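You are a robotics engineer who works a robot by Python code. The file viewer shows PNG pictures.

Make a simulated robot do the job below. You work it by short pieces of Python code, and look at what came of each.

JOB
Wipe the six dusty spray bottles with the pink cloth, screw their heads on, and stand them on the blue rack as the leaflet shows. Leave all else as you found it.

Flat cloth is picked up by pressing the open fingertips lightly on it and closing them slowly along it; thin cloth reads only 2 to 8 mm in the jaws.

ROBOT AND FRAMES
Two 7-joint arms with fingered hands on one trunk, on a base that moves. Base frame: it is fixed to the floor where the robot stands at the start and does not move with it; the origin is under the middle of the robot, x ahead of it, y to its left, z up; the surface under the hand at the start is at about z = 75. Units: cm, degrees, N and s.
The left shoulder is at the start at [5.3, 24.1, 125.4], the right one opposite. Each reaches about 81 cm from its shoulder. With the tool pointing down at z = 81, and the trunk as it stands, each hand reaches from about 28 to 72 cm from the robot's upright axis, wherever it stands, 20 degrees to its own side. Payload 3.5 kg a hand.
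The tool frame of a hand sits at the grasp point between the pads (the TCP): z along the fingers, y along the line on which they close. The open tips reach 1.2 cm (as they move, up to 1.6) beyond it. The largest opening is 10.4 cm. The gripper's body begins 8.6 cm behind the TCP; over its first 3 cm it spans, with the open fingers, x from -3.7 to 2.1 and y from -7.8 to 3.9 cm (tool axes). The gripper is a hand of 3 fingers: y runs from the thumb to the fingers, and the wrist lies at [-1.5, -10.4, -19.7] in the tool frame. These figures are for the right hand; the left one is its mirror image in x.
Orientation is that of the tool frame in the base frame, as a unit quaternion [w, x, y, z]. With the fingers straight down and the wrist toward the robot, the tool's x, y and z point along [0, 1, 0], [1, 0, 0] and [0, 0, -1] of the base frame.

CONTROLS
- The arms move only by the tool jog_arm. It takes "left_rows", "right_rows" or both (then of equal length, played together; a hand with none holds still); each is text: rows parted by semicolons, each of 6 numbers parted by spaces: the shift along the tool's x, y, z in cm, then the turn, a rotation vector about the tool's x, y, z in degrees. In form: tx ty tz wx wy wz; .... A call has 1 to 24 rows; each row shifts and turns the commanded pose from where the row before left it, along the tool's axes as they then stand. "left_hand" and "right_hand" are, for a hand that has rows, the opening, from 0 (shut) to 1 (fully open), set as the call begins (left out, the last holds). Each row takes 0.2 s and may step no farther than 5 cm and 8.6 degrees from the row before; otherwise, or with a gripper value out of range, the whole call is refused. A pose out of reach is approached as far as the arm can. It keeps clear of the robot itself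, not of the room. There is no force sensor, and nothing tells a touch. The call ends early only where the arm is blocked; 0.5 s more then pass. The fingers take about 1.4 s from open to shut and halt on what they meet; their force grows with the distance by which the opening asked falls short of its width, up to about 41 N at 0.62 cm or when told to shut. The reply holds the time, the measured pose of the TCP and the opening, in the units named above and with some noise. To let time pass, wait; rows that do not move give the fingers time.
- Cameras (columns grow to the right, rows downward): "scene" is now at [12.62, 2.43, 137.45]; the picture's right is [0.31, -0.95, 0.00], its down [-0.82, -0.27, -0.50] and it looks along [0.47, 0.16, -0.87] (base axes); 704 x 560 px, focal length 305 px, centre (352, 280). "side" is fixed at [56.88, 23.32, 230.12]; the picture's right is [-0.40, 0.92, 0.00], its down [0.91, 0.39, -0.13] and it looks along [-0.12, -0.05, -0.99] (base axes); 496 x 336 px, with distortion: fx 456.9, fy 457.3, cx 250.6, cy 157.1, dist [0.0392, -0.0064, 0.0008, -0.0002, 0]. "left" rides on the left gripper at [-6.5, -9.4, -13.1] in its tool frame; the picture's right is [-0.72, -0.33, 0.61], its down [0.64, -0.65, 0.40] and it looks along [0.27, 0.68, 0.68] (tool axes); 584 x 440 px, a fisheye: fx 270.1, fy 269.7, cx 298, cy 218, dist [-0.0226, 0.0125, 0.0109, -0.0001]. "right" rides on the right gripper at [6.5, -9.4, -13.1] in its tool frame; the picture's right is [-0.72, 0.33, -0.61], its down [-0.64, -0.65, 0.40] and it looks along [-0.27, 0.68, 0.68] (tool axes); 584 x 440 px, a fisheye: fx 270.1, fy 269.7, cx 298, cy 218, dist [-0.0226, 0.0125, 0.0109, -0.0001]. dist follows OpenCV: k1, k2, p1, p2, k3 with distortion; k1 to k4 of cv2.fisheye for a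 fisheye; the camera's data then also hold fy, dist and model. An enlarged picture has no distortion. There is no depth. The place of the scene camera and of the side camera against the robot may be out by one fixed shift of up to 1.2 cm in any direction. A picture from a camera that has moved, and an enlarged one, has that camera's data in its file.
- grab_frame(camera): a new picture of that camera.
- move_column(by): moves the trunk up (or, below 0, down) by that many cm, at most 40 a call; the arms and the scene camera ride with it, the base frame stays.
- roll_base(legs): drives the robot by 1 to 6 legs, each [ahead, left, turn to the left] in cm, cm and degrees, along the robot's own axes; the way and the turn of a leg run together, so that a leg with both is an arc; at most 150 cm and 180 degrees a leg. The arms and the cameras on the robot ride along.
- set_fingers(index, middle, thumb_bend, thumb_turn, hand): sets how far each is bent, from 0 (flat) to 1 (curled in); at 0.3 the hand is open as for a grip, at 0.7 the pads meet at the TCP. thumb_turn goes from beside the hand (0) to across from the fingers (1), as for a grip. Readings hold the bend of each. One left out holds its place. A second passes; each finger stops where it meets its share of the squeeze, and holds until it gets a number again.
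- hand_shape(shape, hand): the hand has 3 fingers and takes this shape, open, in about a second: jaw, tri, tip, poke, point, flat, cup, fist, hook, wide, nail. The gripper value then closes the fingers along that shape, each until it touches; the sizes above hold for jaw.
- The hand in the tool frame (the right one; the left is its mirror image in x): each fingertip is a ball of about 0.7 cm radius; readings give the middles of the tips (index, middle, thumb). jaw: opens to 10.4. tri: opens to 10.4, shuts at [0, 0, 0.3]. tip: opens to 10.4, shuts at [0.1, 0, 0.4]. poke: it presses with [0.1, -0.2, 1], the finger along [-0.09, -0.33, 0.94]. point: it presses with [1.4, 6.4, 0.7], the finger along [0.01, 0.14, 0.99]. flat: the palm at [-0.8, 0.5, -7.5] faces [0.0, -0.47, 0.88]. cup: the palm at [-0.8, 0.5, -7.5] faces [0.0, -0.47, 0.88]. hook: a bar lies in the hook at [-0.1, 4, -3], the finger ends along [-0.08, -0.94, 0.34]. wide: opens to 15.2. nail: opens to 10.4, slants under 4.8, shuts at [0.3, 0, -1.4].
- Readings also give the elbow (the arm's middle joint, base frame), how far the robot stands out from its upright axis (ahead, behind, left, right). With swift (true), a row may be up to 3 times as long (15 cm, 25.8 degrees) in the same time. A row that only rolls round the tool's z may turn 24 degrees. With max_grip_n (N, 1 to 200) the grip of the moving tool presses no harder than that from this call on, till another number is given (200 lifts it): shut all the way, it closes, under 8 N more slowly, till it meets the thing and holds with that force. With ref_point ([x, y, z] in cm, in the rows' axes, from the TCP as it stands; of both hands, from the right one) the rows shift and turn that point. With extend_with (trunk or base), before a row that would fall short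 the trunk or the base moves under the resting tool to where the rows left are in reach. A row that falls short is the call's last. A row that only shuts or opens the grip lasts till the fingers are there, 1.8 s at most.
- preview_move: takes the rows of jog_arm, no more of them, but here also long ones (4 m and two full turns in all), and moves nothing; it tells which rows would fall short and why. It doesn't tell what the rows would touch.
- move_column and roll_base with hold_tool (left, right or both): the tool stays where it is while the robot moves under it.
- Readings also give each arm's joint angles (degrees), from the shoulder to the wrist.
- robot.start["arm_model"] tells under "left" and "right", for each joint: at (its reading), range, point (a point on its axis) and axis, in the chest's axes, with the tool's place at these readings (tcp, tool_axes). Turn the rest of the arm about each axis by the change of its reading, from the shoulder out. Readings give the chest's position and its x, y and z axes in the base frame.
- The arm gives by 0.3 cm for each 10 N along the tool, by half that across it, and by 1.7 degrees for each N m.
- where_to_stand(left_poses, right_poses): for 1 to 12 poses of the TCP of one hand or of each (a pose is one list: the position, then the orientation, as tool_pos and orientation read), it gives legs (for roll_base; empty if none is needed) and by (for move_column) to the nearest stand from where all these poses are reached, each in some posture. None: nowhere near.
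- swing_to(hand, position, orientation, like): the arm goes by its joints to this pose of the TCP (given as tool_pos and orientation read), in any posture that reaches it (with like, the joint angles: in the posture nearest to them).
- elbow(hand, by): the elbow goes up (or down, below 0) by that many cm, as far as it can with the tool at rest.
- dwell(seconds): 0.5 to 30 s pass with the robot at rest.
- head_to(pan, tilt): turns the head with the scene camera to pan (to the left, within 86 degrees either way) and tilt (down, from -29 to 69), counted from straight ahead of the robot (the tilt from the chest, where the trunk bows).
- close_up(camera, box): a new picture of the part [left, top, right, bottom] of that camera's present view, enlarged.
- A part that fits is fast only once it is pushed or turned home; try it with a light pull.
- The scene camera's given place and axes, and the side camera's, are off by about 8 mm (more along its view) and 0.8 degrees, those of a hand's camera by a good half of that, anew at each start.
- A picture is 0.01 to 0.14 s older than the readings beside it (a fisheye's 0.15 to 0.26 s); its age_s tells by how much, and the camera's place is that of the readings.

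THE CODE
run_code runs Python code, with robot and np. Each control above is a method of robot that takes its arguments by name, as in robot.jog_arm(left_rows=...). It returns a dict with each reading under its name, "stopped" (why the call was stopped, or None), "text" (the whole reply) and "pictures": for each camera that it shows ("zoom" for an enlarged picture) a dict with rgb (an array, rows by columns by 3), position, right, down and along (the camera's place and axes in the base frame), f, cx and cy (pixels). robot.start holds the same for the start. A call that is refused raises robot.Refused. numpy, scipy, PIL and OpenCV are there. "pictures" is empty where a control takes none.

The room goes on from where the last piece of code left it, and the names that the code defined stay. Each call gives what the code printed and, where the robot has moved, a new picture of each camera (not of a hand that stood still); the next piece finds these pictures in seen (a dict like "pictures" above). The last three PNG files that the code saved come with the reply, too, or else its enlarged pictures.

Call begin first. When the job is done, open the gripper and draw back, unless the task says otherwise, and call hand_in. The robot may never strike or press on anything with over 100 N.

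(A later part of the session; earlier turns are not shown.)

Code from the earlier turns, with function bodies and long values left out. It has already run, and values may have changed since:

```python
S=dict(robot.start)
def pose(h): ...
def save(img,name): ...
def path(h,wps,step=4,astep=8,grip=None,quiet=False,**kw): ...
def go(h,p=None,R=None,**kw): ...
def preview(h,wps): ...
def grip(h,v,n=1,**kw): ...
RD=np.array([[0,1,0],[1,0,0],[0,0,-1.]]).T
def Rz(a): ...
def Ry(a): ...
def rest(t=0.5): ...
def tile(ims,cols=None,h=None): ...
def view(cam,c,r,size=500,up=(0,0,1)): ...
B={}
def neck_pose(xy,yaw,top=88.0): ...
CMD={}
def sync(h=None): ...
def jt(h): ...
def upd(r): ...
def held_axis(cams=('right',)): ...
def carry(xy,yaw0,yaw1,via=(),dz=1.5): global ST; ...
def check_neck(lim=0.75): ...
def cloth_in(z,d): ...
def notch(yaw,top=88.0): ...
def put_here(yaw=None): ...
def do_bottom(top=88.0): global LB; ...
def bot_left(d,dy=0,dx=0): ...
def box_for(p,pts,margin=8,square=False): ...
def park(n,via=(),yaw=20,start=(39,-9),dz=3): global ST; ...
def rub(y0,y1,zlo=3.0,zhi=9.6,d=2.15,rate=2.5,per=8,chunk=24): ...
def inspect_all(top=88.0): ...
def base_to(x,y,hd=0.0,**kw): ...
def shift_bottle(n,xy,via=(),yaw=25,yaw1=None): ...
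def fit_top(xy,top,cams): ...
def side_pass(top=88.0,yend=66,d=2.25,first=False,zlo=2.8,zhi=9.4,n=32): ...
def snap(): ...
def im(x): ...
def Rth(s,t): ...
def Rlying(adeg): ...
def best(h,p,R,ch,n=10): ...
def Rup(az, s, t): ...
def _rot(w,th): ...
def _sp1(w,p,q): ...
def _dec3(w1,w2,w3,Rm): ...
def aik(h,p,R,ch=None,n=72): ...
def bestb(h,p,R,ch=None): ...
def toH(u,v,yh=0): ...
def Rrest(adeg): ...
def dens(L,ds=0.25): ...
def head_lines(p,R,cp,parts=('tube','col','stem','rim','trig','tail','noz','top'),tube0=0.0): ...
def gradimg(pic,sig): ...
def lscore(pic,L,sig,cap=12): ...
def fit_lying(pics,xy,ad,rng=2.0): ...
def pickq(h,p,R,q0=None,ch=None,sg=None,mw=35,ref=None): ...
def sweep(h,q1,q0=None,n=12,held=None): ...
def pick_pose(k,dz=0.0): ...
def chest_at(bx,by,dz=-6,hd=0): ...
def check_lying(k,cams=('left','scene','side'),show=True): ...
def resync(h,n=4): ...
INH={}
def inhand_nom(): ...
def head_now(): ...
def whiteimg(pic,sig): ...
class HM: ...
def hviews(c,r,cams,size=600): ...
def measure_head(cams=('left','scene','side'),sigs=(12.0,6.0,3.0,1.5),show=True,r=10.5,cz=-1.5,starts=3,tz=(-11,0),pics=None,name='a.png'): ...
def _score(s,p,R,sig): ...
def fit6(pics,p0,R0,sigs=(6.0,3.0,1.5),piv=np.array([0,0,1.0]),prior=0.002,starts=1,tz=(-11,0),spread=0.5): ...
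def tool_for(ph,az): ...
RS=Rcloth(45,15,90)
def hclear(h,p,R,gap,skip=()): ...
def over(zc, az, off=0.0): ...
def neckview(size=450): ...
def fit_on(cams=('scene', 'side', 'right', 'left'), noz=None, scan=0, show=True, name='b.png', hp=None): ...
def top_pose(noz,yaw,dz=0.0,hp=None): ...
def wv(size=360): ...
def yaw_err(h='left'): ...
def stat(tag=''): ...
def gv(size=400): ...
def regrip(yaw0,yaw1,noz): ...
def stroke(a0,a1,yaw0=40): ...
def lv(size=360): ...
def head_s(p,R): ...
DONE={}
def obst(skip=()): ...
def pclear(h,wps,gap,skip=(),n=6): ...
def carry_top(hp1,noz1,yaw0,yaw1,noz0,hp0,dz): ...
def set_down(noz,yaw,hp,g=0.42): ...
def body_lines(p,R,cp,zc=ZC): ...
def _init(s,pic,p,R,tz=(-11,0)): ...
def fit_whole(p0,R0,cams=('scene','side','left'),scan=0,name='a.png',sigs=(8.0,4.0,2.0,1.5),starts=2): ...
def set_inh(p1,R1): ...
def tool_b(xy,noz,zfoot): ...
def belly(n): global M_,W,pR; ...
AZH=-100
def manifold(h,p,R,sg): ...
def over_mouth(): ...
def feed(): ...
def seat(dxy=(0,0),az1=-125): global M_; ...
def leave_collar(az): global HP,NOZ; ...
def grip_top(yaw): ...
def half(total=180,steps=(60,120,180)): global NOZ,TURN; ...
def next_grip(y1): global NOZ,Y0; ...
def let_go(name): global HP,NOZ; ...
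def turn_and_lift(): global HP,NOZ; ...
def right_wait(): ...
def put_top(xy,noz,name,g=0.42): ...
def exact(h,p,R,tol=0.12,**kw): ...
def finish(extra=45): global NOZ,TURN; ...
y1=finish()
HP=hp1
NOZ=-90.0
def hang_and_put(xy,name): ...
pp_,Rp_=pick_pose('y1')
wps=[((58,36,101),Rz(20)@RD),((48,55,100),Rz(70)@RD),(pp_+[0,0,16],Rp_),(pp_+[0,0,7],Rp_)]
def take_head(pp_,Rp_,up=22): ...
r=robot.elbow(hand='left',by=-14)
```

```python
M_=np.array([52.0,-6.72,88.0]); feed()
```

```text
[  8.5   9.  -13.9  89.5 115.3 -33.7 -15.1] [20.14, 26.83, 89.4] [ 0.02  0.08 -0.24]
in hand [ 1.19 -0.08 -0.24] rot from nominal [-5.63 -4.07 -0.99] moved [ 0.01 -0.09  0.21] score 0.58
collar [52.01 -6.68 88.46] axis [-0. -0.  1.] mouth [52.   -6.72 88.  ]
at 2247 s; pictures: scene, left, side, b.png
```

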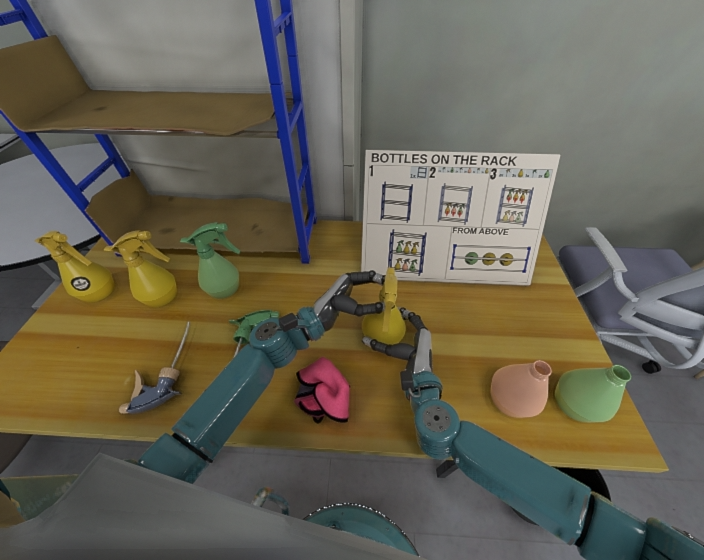

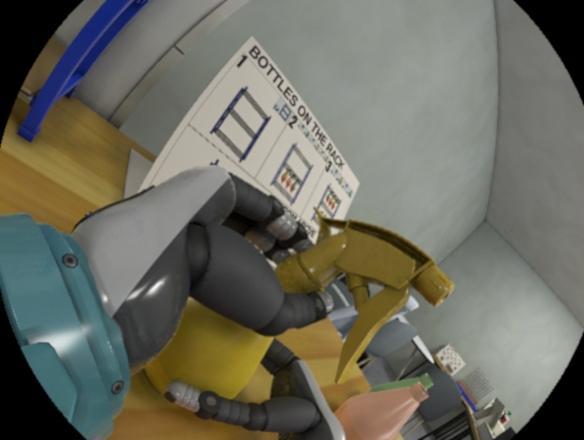

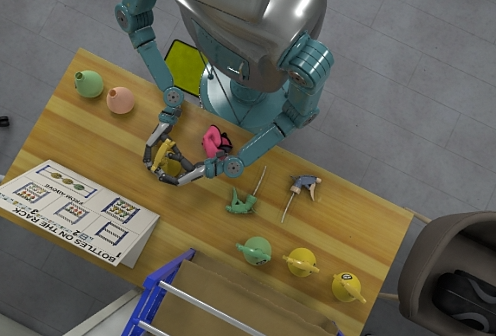

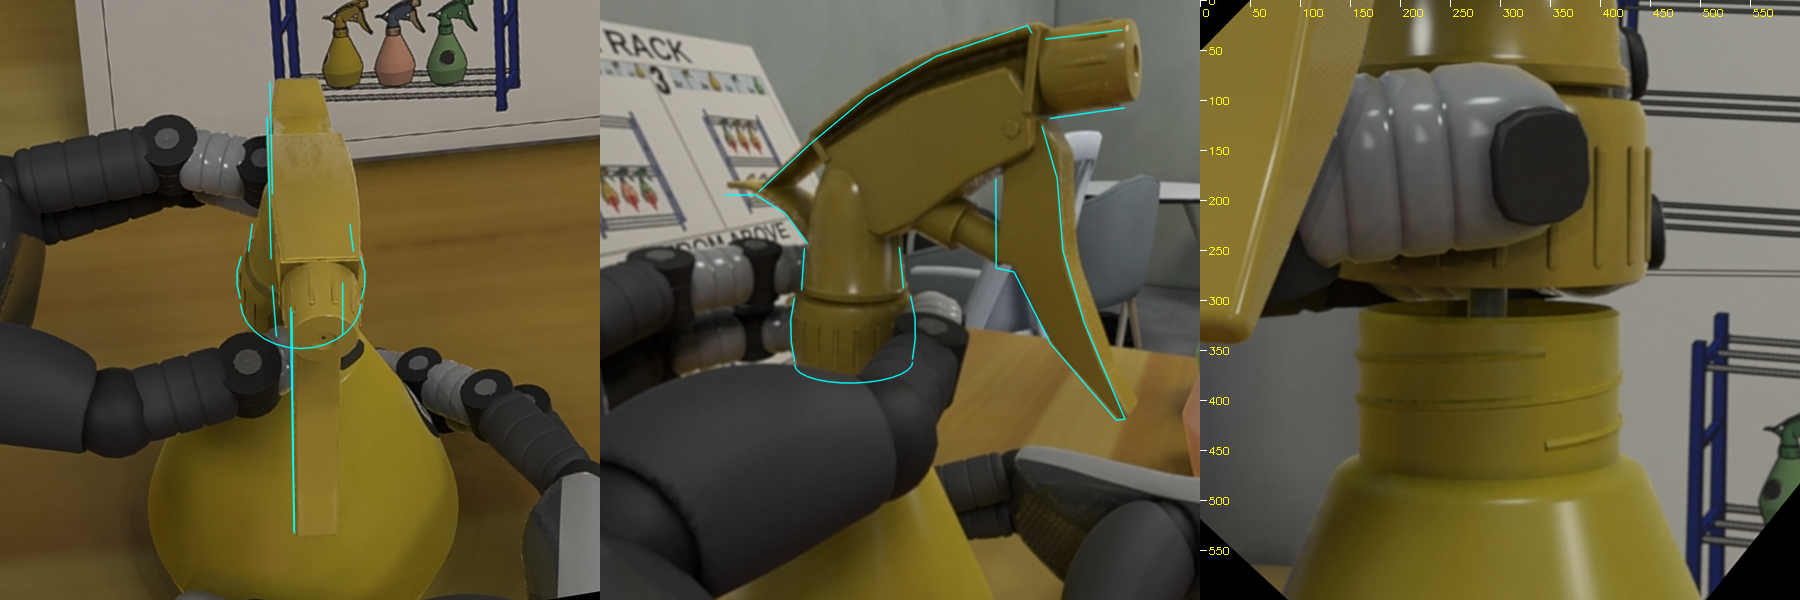

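```python
seat((-0.03,-0.04),az1=-125)
```

```text
88.3 -100 [-0.04  0.09 -0.27] 2.39 [52.22 -6.85 78.9 ]
87.7 -100 [-0.07  0.02  0.24] 2.36 [52.21 -6.85 78.89]
left at [51.97 -6.89 89.15] err [0.03 0.03 0.63] ang 0.9 gap 2.36
87.2 -100 [0.03 0.02 0.64] 2.36 [52.2  -6.85 78.9 ]
86.8 -100 [-0.01  0.13 -0.1 ] 2.36 [52.22 -6.8  78.91]
86.75 -125 [-0.01  0.1  -0.17] 2.3 [52.23 -6.82 78.91]
[ 27.7  11.7 -17.9  61.5 120.8 -64.2 -16.4]
at 2255 s; pictures: scene, left, side, b.png
```

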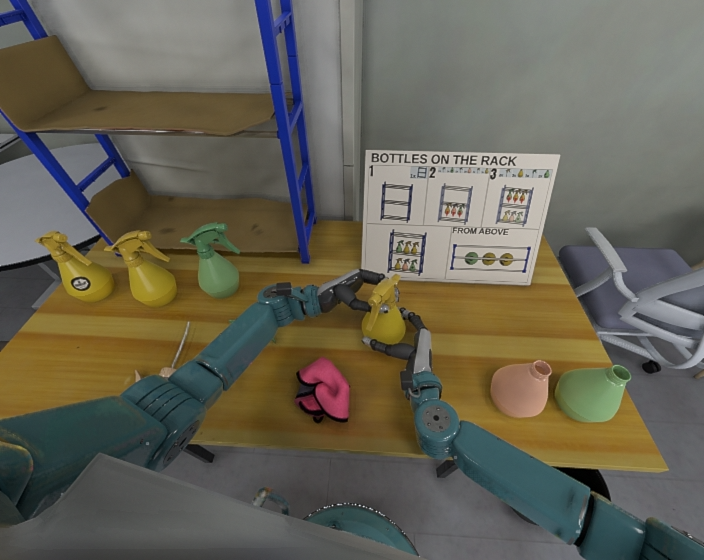

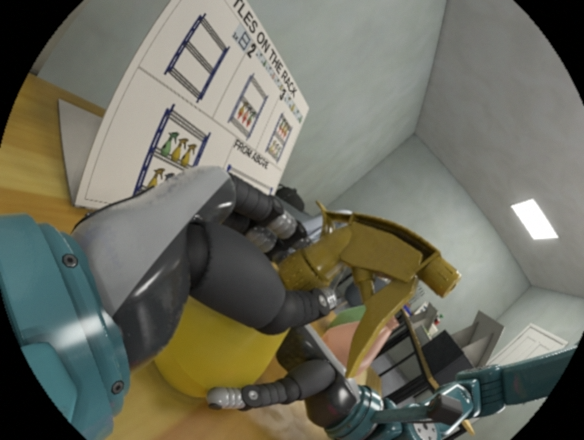

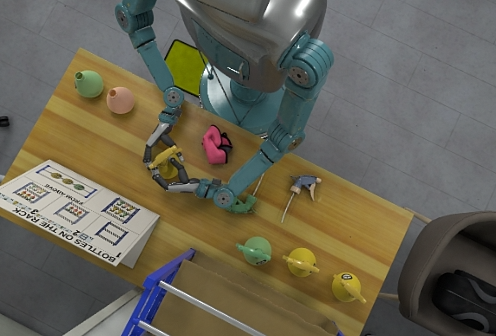

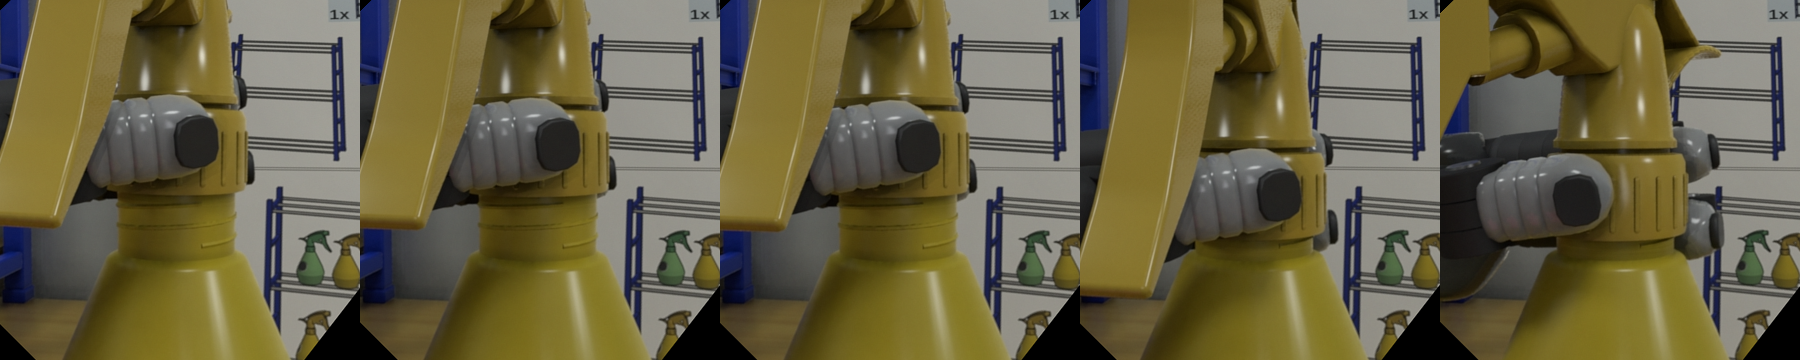

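```python
leave_collar(-136); TURN=170.0-NOZ
Y0=NOZ-90
wps=[top_pose(NOZ,-20,10),top_pose(NOZ,10,7),top_pose(NOZ,Y0,4.5)]
pv=preview('left',wps+[top_pose(NOZ-a,Y0-a) for a in range(0,181,30)]); print(NOZ,HP,TURN,jt('left'))
```

```text
head at [51.81 -6.66 87.13] noz 139.1 axis [ 0. -0.  1.] score 0.52
[ 16.4  34.  -15.5 109.  116.4 -33.9  16.6]
139.08015985847936 [51.81 -6.66 86.97] 30.919840141520638 [ 16.4  34.  -15.5 109.  116.4 -33.9  16.6]
at 2261 s; pictures: scene, left, side, a.png
```

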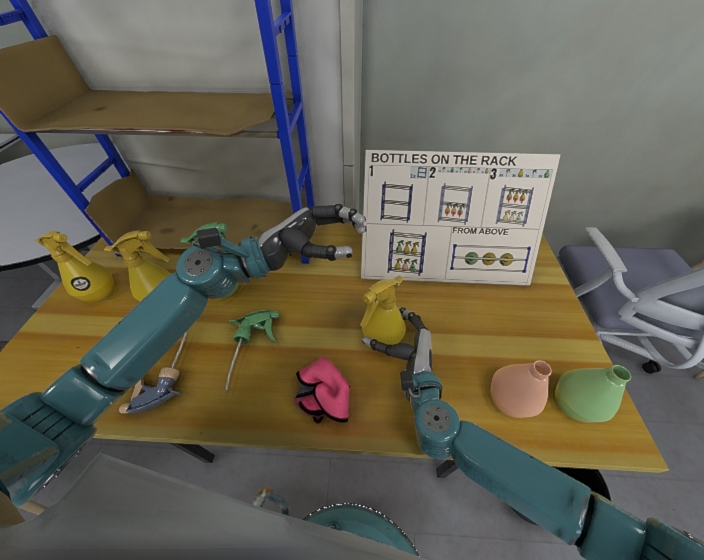

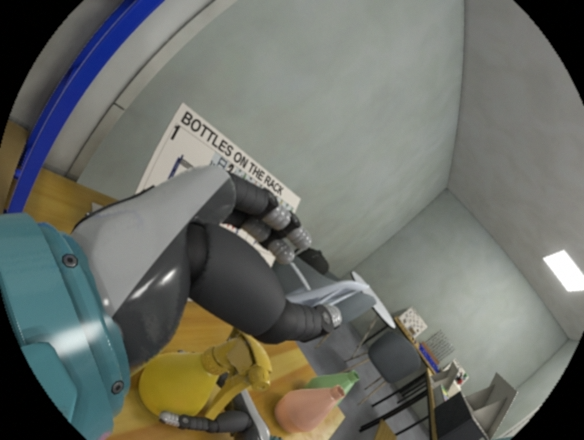

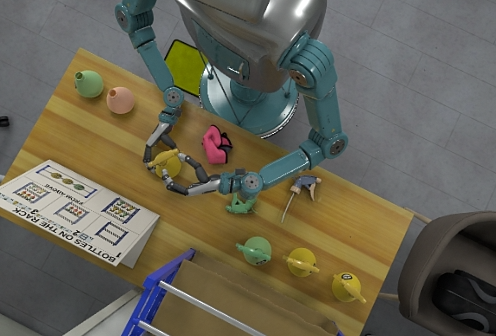

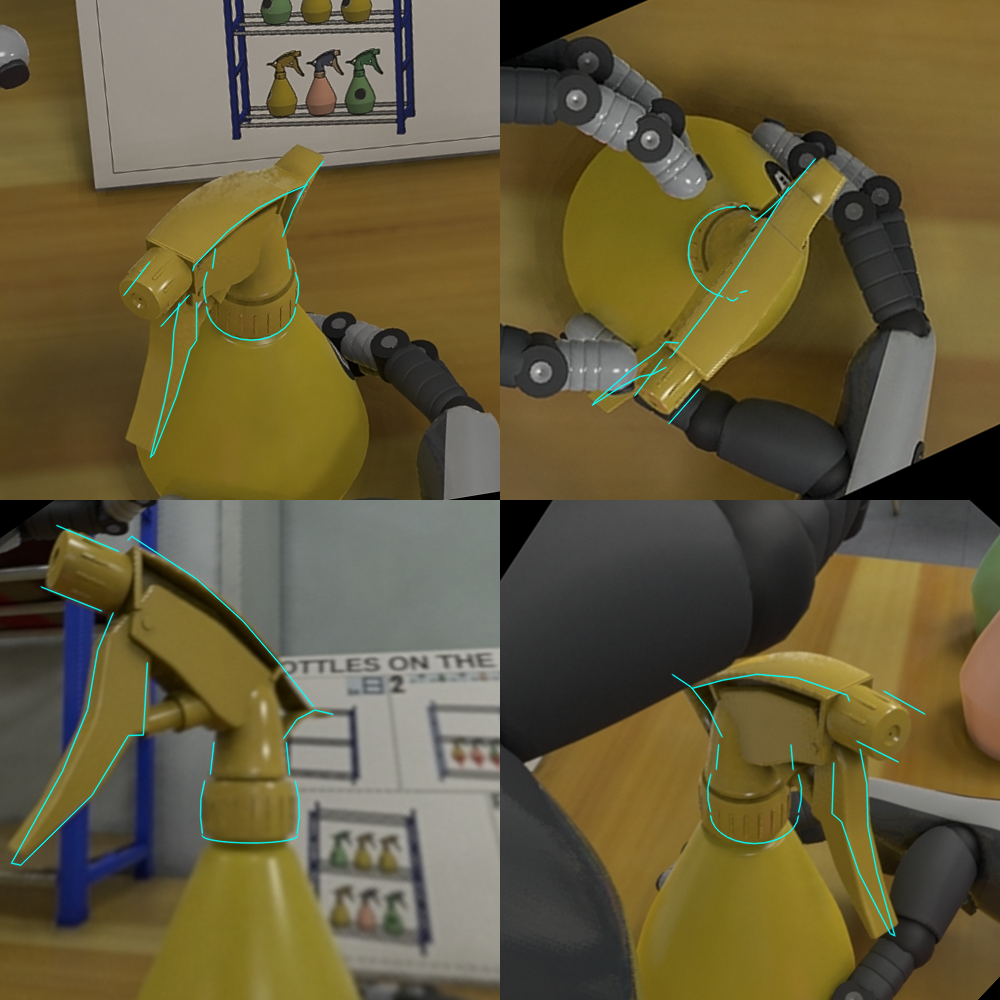

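```python
NOZ=137.0; TURN=33.0; Y0=NOZ-90; HP=np.array([51.9,-6.66,86.97])
def screw():
    global y1
    path('left',[top_pose(NOZ,-20,10),top_pose(NOZ,10,7),top_pose(NOZ,Y0,4.5)],grip=0.42,quiet=True); print(jt('left'))
    grip_top(Y0); ims1,y1=half(steps=(65,130,190))
    next_grip(y1); ims2,y1=half(steps=(65,130,187))
    save(tile(ims1+ims2),'a.png')
    next_grip(y1); y1=finish()
def finish(extra=45):
    global NOZ,TURN
    rem=540-TURN; ims=[]; a0=0; n=0
    for a in [rem/2,rem-15]+list(np.arange(rem,rem+extra+1,9)):
        stroke(a0,a,Y0); a0=a
        if a>=rem-15: ims.append(view('right',HP+[0,0,0.3],4,size=300)['rgb'])
        if yaw_err()[2]>0.9 and a>rem+30: break
    print('hand turned to',TURN+a0); NOZ-=rem; TURN=540
    save(tile(ims,4),'b.png'); return Y0-a0
screw()
```

```text
[  98.1    5.1  -96.    91.9   69.8 -115.5  145.3]
grip dp [-0.09  0.01 -0.37] drot [-0.04 -0.11  0.18] gap 0.82 [-1.04  0.97  1.11  1.12  0.01 -1.18] | R [52.05 -6.77 79.09] 8.34
65 dp [-0.06  0.03 -0.37] drot [-0.35 -0.11  0.18] gap 0.9 [-0.44  1.2   1.19  1.17 -0.02 -1.17] | R [52.04 -6.76 79.15] 8.33
130 dp [-0.08  0.   -0.3 ] drot [0.22 0.13 0.22] gap 0.84 [-1.26  0.92  1.02  1.29  0.2  -1.25] | R [52.15 -6.62 79.16] 8.32
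190 dp [-0.04 -0.02 -0.4 ] drot [0.1  0.21 0.02] gap 0.86 [-0.85  1.12  1.12  1.28  0.02 -1.23] | R [52.01 -6.74 79.11] 8.3
turned 223.0
head at [51.77 -6.66 86.98] noz -55.3 axis [ 0.01 -0.02  1.  ] score 0.36
grip dp [-0.    0.17 -0.26] drot [0.   0.   0.13] gap 0.89 [-0.63  0.99  1.09  1.24  0.05 -1.43] | R [52.1  -6.78 79.26] 8.28
65 dp [-0.01  0.09 -0.31] drot [0.   0.   0.01] gap 0.86 [-0.63  0.99  1.09  1.24  0.05 -1.43] | R [52.1  -6.75 79.23] 8.29
130 dp [-0.08 -0.13 -0.34] drot [-0.11  0.12 -0.09] gap 0.86 [-0.63  0.99  1.09  1.24  0.05 -1.43] | R [52.13 -6.74 79.2 ] 8.29
187 dp [-0.06 -0.14 -0.31] drot [-0.24  0.27 -0.26] gap 0.86 [-0.63  0.99  1.09  1.24  0.05 -1.43] | R [52.15 -6.8  79.22] 8.28
turned 410.0
head at [51.94 -6.83 86.4 ] noz -242.6 axis [-0.    0.01  1.  ] score 0.39
grip dp [ 0.09  0.08 -0.49] drot [0.41 0.03 0.16] gap 0.82 [-1.39  0.79  1.1   1.23  0.02 -1.13] | R [52.07 -6.97 79.13] 8.31
65.0 dp [-0.07 -0.   -0.47] drot [ 0.05 -0.1   0.03] gap 0.91 [-0.1   1.04  1.09  1.01 -0.08 -1.25] | R [52.14 -6.84 79.08] 8.31
left at [53.57 -6.63 91.19] err [-0.12 -0.13 -0.65] ang 0.5 gap 0.94
115.0 dp [ 0.07 -0.13 -0.38] drot [-0.24  0.22  0.27] gap 0.84 [-0.7   1.07  1.08  1.12 -0.13 -1.35] | R [52.13 -6.9  79.06] 8.31
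left at [53.71 -6.86 91.19] err [ 0.04  0.11 -0.64] ang 0.3 gap 0.92
130.0 dp [ 0.09  0.07 -0.62] drot [0.01 0.11 0.24] gap 0.86 [-0.4   1.16  1.07  0.88 -0.12 -1.34] | R [52.14 -6.93 79.08] 8.31
139.0 dp [ 0.04  0.02 -0.44] drot [-0.11  0.02  0.7 ] gap 0.85 [-0.57  1.14  0.94  0.78 -0.27 -1.44] | R [52.17 -7.06 79.11] 8.3
148.0 dp [-0.08 -0.   -0.53] drot [0.06 0.22 0.71] gap 0.88 [-0.67  1.31  1.14  1.06  0.02 -1.26] | R [52.19 -6.82 79.07] 8.18
157.0 dp [-0.04  0.09 -0.42] drot [0.   0.36 1.11] gap 0.85 [-0.49  1.35  1.1   0.92 -0.17 -1.43] | R [52.22 -6.91 79.11] 8.18
166.0 dp [ 0.01  0.18 -0.44] drot [-0.11  0.04  0.82] gap 1.01 [-0.46  1.35  0.94  1.02 -0.29 -1.36] | R [52.15 -6.93 79.11] 8.14
175.0 dp [ 0.19  0.02 -0.39] drot [-0.15 -0.05  1.  ] gap 0.98 [-0.29  1.44  1.05  0.6  -0.38 -1.38] | R [52.12 -6.94 79.14] 8.15
hand turned to 585.0
at 2325 s; pictures: scene, left, side, a.png, b.png
```

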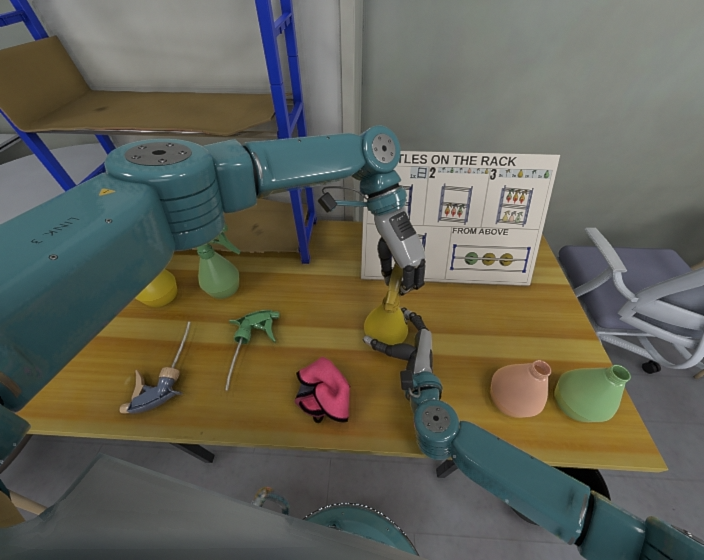

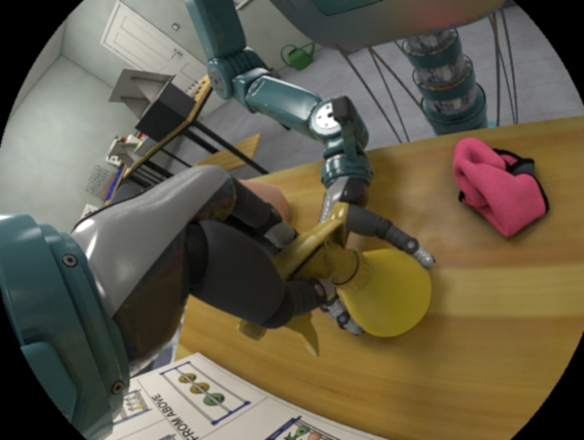

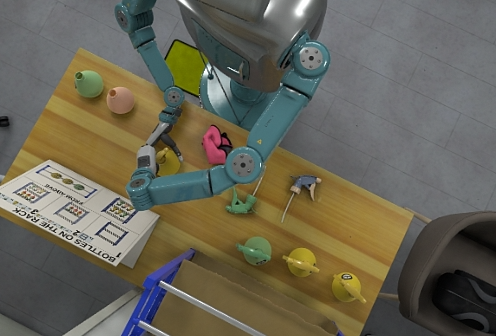

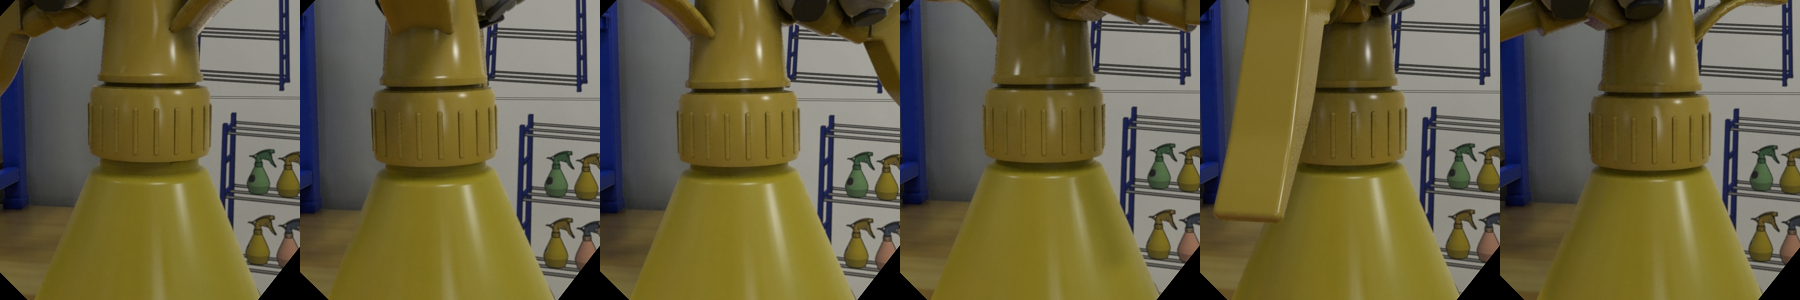

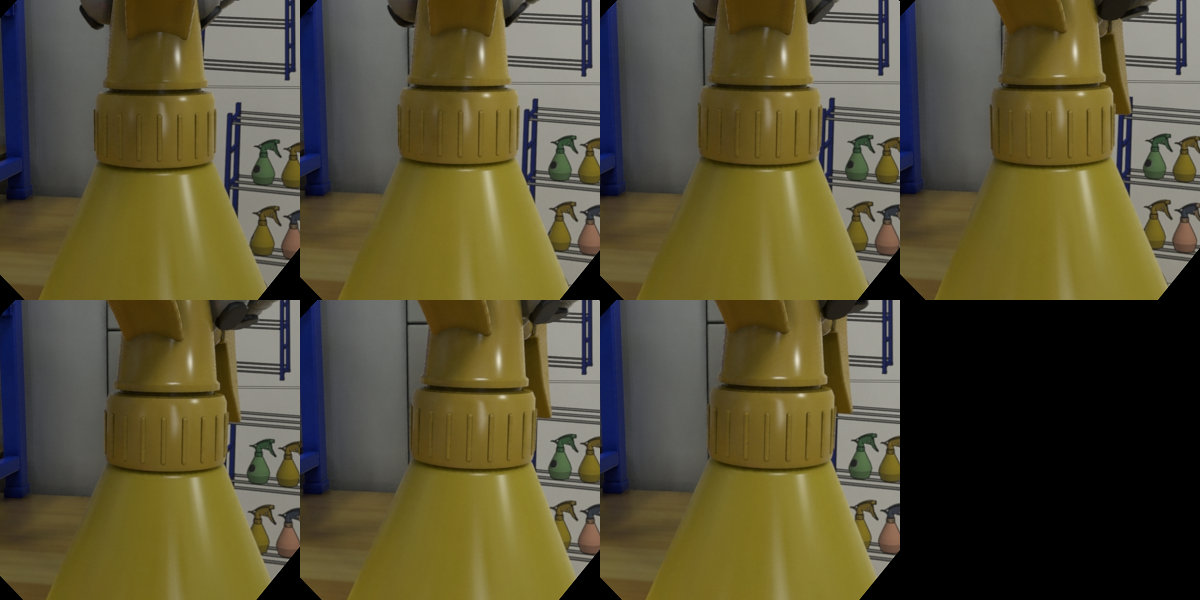

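```python
grip('left',0.7,1); rest()
pl,Rl=CMD['left']; go('left',pl+[0,0,5.5],Rl,step=2,quiet=True); go('left',pl+[-4,8,10],Rz(-30)@RD,quiet=True); rest()
c0=np.array([52.01,-6.68,88.46])+Rz(170)@np.array([1.5,0,2])
a=view('scene',c0,7.5,size=600); b=view('side',(51.85,-6.6,89.95),8.5,size=500,up=(1,0,0)); c=view('scene',(51.85,-6.6,89.95),8.5,size=500)
save(tile([a['rgb'],b['rgb'],c['rgb']],3,600),'a.png')
r=fit_on(noz=-25,scan=24,show=False)
```

```text
head at [51.53 -6.82 86.7 ] noz -11.1 axis [ 0.08 -0.01  1.  ] score 0.45
at 2333 s; pictures: scene, left, side, a.png
```

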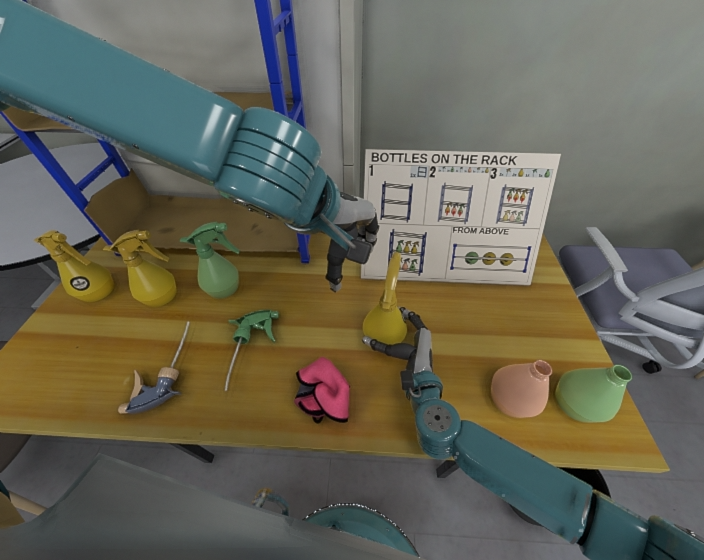

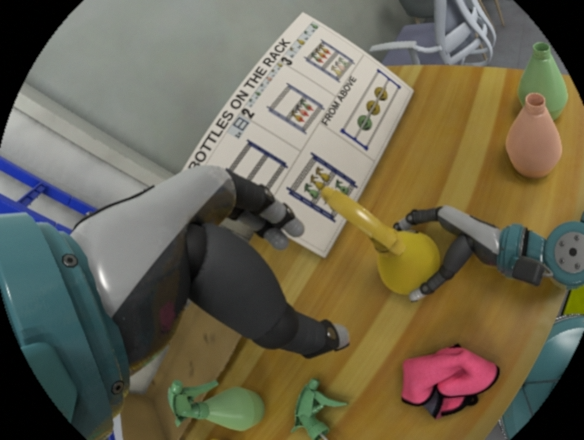

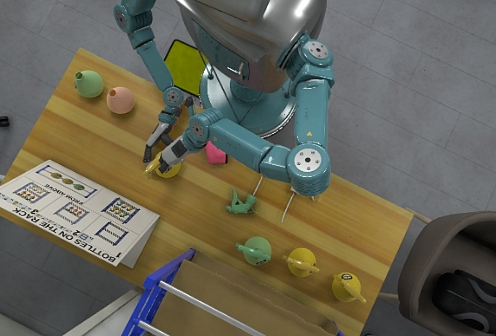

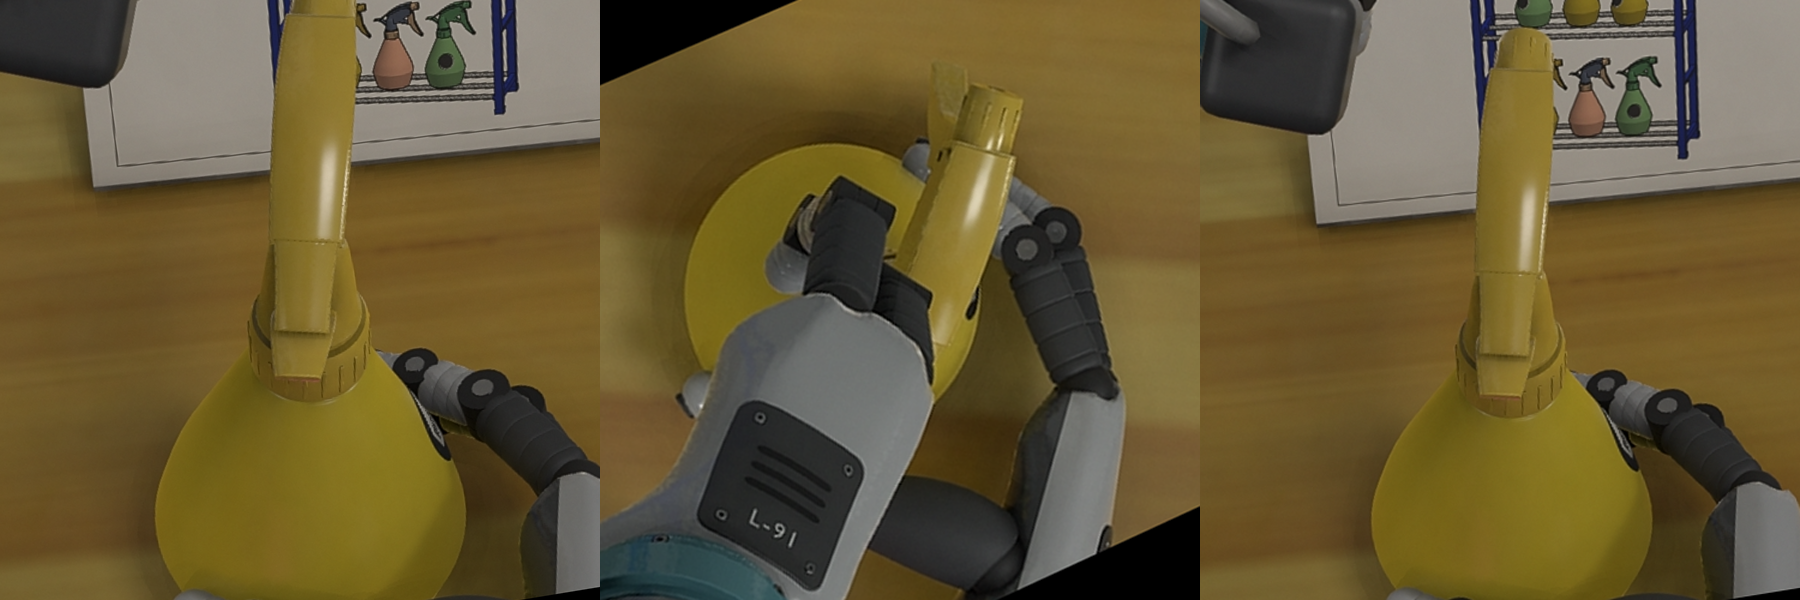

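```python
NOZ=-13.0; HP=np.array([51.9,-6.7,86.5])
g_=view('right',HP*[1,1,0]+[0,0,87.2],2.8,size=560)['rgb']
grip('right',1.0,1); rest()
pr=CMD['right'][0]; path('right',[(pr+[-0.6,-0.4,4],RS),(pr+[-5.7,-3.2,7],RS)],step=2,quiet=True)
go('left',*top_pose(NOZ,NOZ-90,7),grip=0.42,quiet=True); rest()
p1,R1,a=fit_whole(np.array([*HP[:2],86.5]),Rz(NOZ),cams=('scene','right','left'),scan=15,name='a.png')
HP=np.array([*(p1-3*R1[:,2])[:2],86.5]); NOZ=a; B['Y1']=HP.copy(); DONE['Y1']=a; save(g_,'b.png')
print(pose('left')[0]-CMD['left'][0])
```

```text
collar [51.68 -6.89 86.78] foot [51.83 -6.93 75.28] noz -6.7 tilt [-0.72  0.19] score 0.56
[-0.06 -0.09 -0.54]
at 2341 s; pictures: scene, right, left, side, a.png, b.png
```

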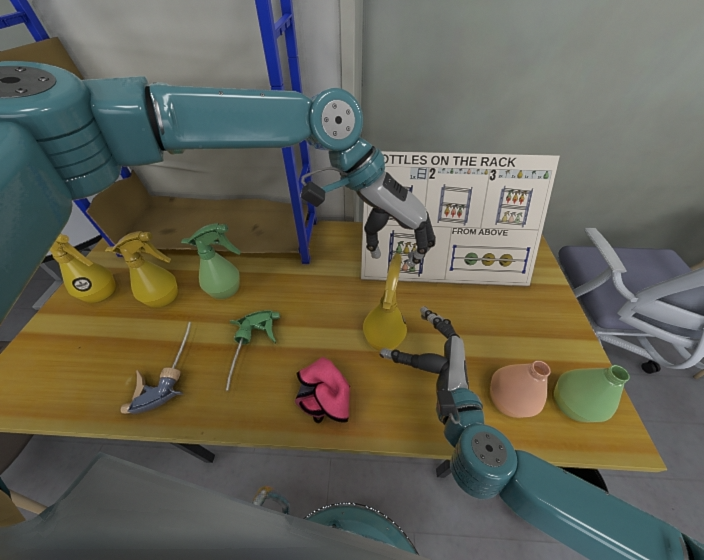

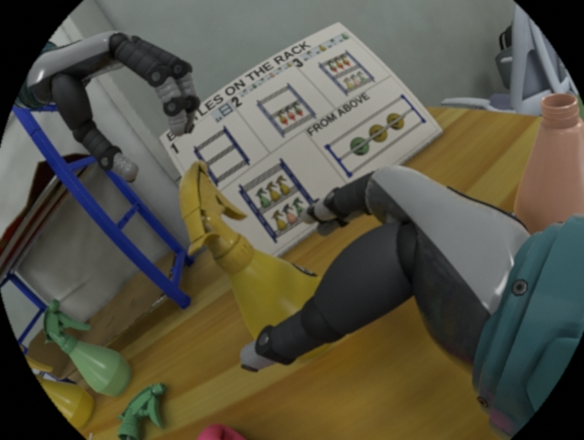

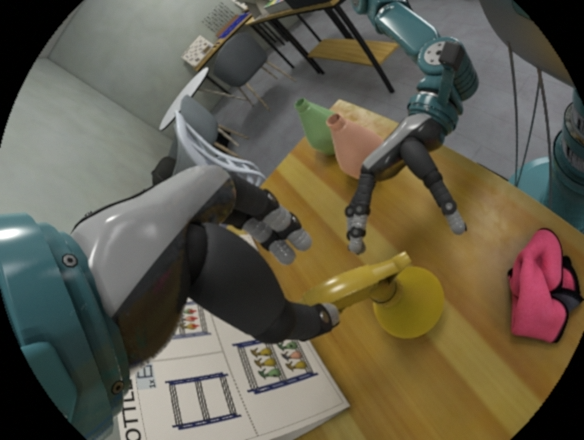

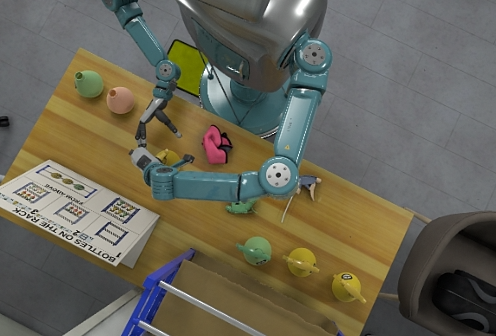

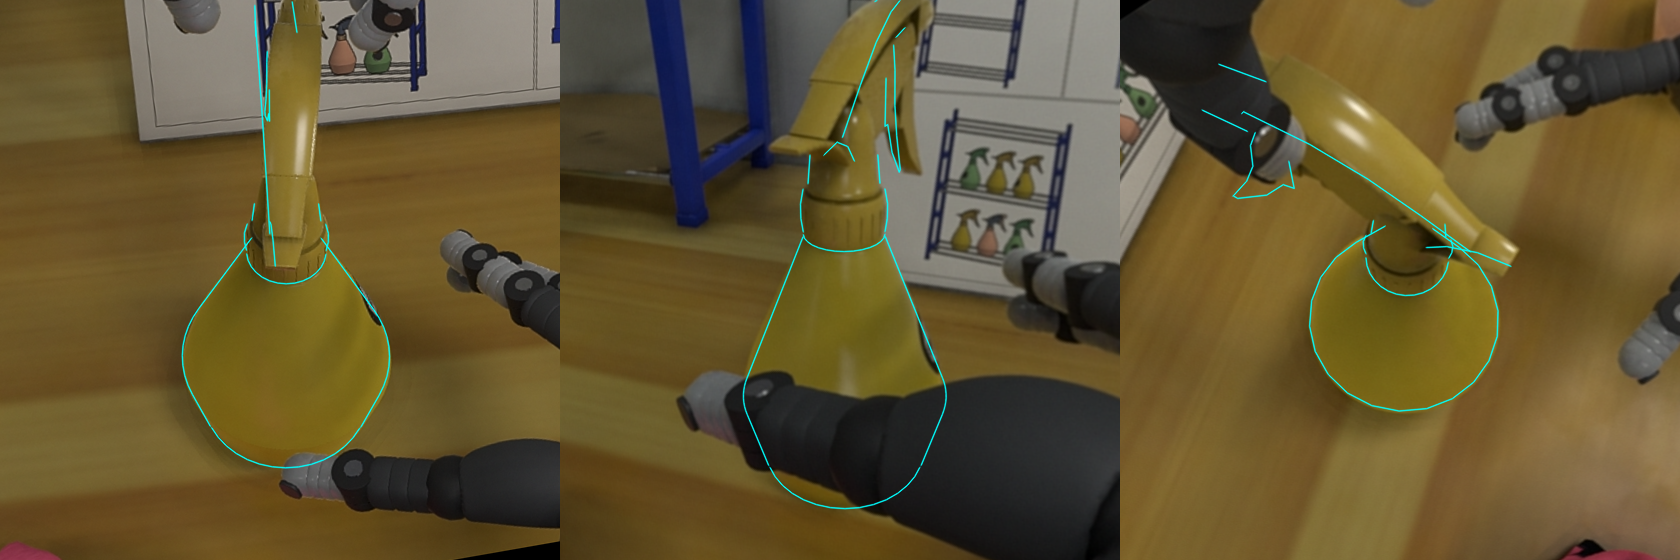

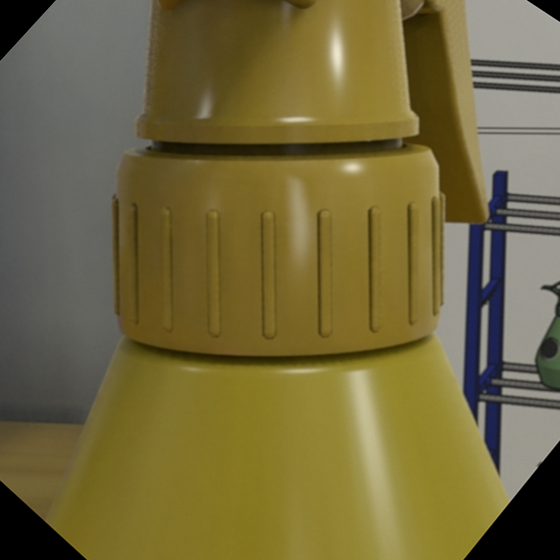

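```python
def base2(x,y,hd,first='turn'):
    bx,by,bh=S['robot x, y, heading']; d=np.array([x-bx,y-by,0]); dth=hd-bh; legs=[]
    if first=='turn':
        v=Rz(-hd)@d; legs=[[0,0,float(dth)],[float(v[0]),float(v[1]),0]]
    else:
        v=Rz(-bh)@d; legs=[[float(v[0]),float(v[1]),0],[0,0,float(dth)]]
    legs=[l for l in legs if max(abs(l[0]),abs(l[1]))>0.4 or abs(l[2])>0.8]
    if legs:
        r=upd(robot.roll_base(legs=legs)); print('base',S['robot x, y, heading'],r['stopped'])
    rest(); sync('left'); sync('right')
sync('left'); NOZ=-13.0
y=turn_and_lift()
hp1=np.array([52,20,86.5]); carry_top(hp1,-90,y,0,NOZ,HP,6.0); HP=hp1; NOZ=-90.0; rest(); stat('carry'); print(jt('left'))
right_wait()
base2(-4,25,0,first='move'); print(pose('left')[0],pose('right')[0],jt('left'))
wps=[top_pose(-90,0,6,np.array([48,65.5,86.5])),top_pose(-90,0,3,np.array([48,65.5,86.5]))]
print(preview('left',wps)); path('left',wps,step=3,quiet=True); stat('carry')
hang_and_put((48,65.5),'Y1')
```

```text
grip dp [-0.08  0.13  0.09] drot [-0.21  0.14  0.03] gap 0.71 [-0.67  0.89  1.03  1.07  0.04 -1.45] | R [46.49 -9.91 85.99] 9.82
collar [54.17 -3.09 86.77] foot [54.42 -3.15 75.27] noz -64.4 tilt [-1.25  0.26] score 0.61
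grip dp [-0.02  0.06  0.04] drot [-0.1   0.06 -0.03] gap 0.87 [-0.54  1.27  1.13  1.27  0.03 -1.27] | R [46.49 -9.91 85.99] 9.82
carry dp [-0.02  0.04  0.  ] drot [-0.24 -0.08  0.24] gap 0.87 [-0.36  1.29  1.27  1.07 -0.06 -1.17] | R [46.49 -9.91 85.99] 9.82
[ 126.4   67.5 -125.1  138.9   52.3  -75.1   93. ]
swing right [ 75.4  55.  -61.1 114.8  75.6 -67.9  11.3] err [0.09 0.07 0.02] 0.2 None
base [-4.0, 24.74, 0.2] None
[39.28 52.98 97.98] [ 45.38   6.79 100.01] [ 125.9   67.3 -125.3  138.7   51.8  -74.9   93.3]
every row is in reach
left fingertips at the last pose, as now bent (base frame): [[49.1, 63.4, 94.5], [49.1, 64.9, 94.4], [46.7, 63.8, 94.5]]
carry dp [-0.15  0.07  0.02] drot [-0.    0.    0.08] gap 0.89 [-0.26  1.23  1.23  1.16  0.14 -1.17] | R [ 45.38   6.79 100.01] 4.34
collar [47.85 65.59 89.51] foot [48.07 65.56 78.02] noz -86.3 tilt [-1.1   0.16] score 0.61
down [-0.08 -0.01 -0.01]
collar [47.79 65.4  86.57] foot [47.79 65.37 75.07] noz -92.3 tilt [-0.02  0.17] score 0.6
at 2394 s; pictures: scene, right, left, side, b.png, a.png
```

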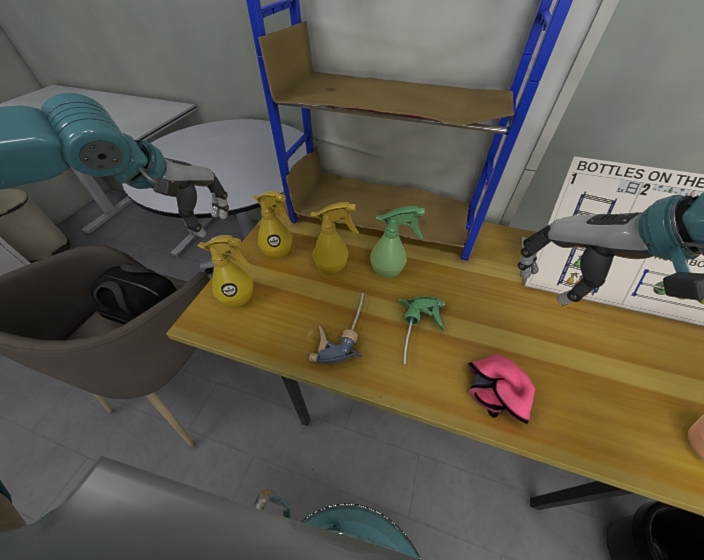

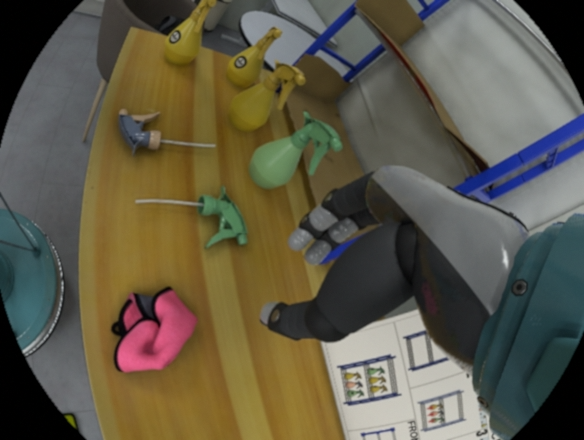

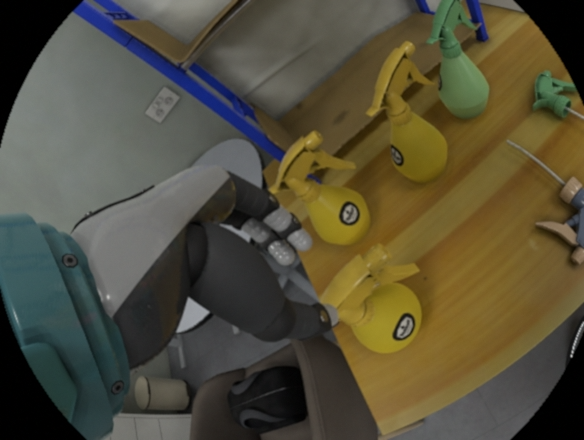

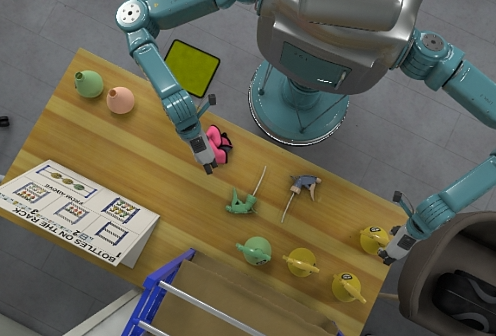

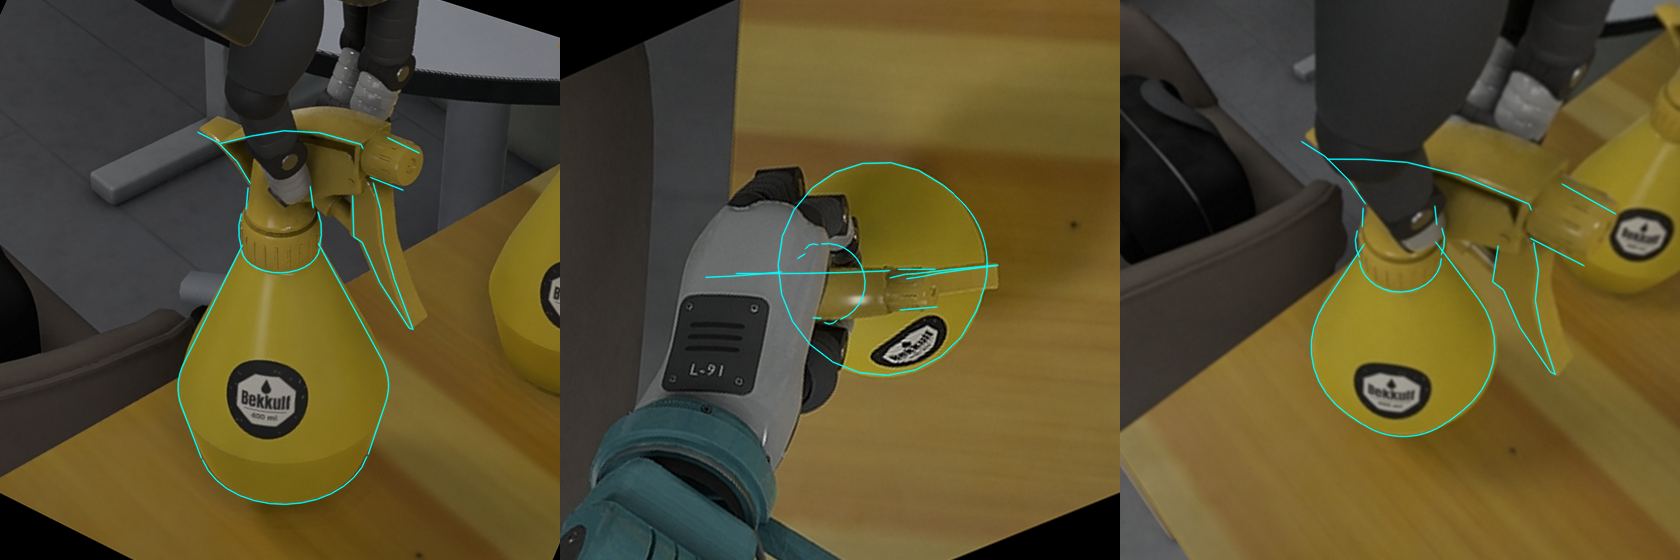

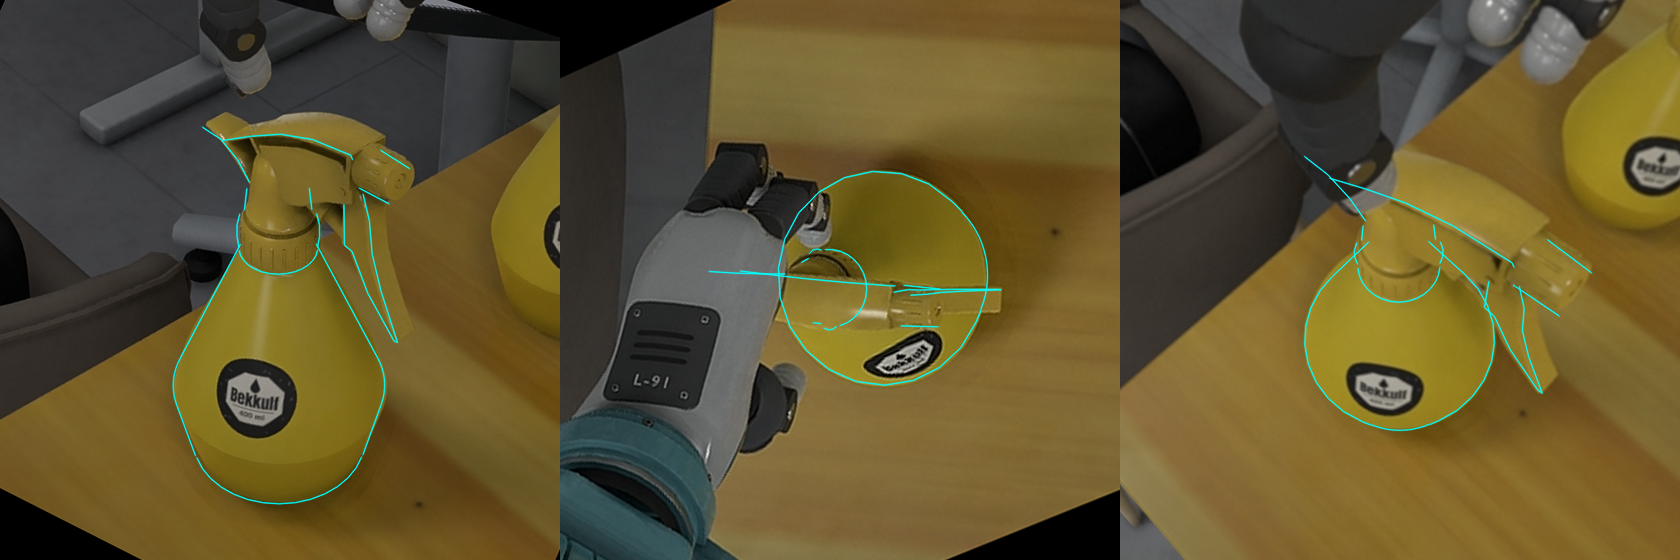

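```python
H0=1.6
pp_,Rp_=pick_pose('b')
wps=[((46,50,102),Rz(-35)@RD),(pp_+[0,1,22],Rp_),(pp_+[0,0,7],Rp_)]
print(pclear('left',wps+[(pp_,Rp_)],4.8),preview('left',wps+[(pp_,Rp_)]))
path('left',wps,grip=0.46); rest(); print(jt('left'),S['left_elbow'])
check_lying('b')
```

```text
{'Y1': 3.7} every row is in reach
left fingertips at the last pose, as now bent (base frame): [[41.2, 32.8, 76.1], [43.0, 32.7, 76.1], [42.1, 38.7, 76.2]]
left at [41.71 35.81 83.48] err [-0.22  0.09 -0.  ] ang 0.1 gap 4.58
[  90.4   40.4 -110.1   96.4  110.9  -36.7  -54.1] [27.29, 66.28, 115.24]
left [43.56 35.67] 177.2 0.5
scene [43.64 35.63] 177.1 0.46
side [43.5  35.64] 177.8 0.39
at 2398 s; pictures: scene, left, side, a.png
```

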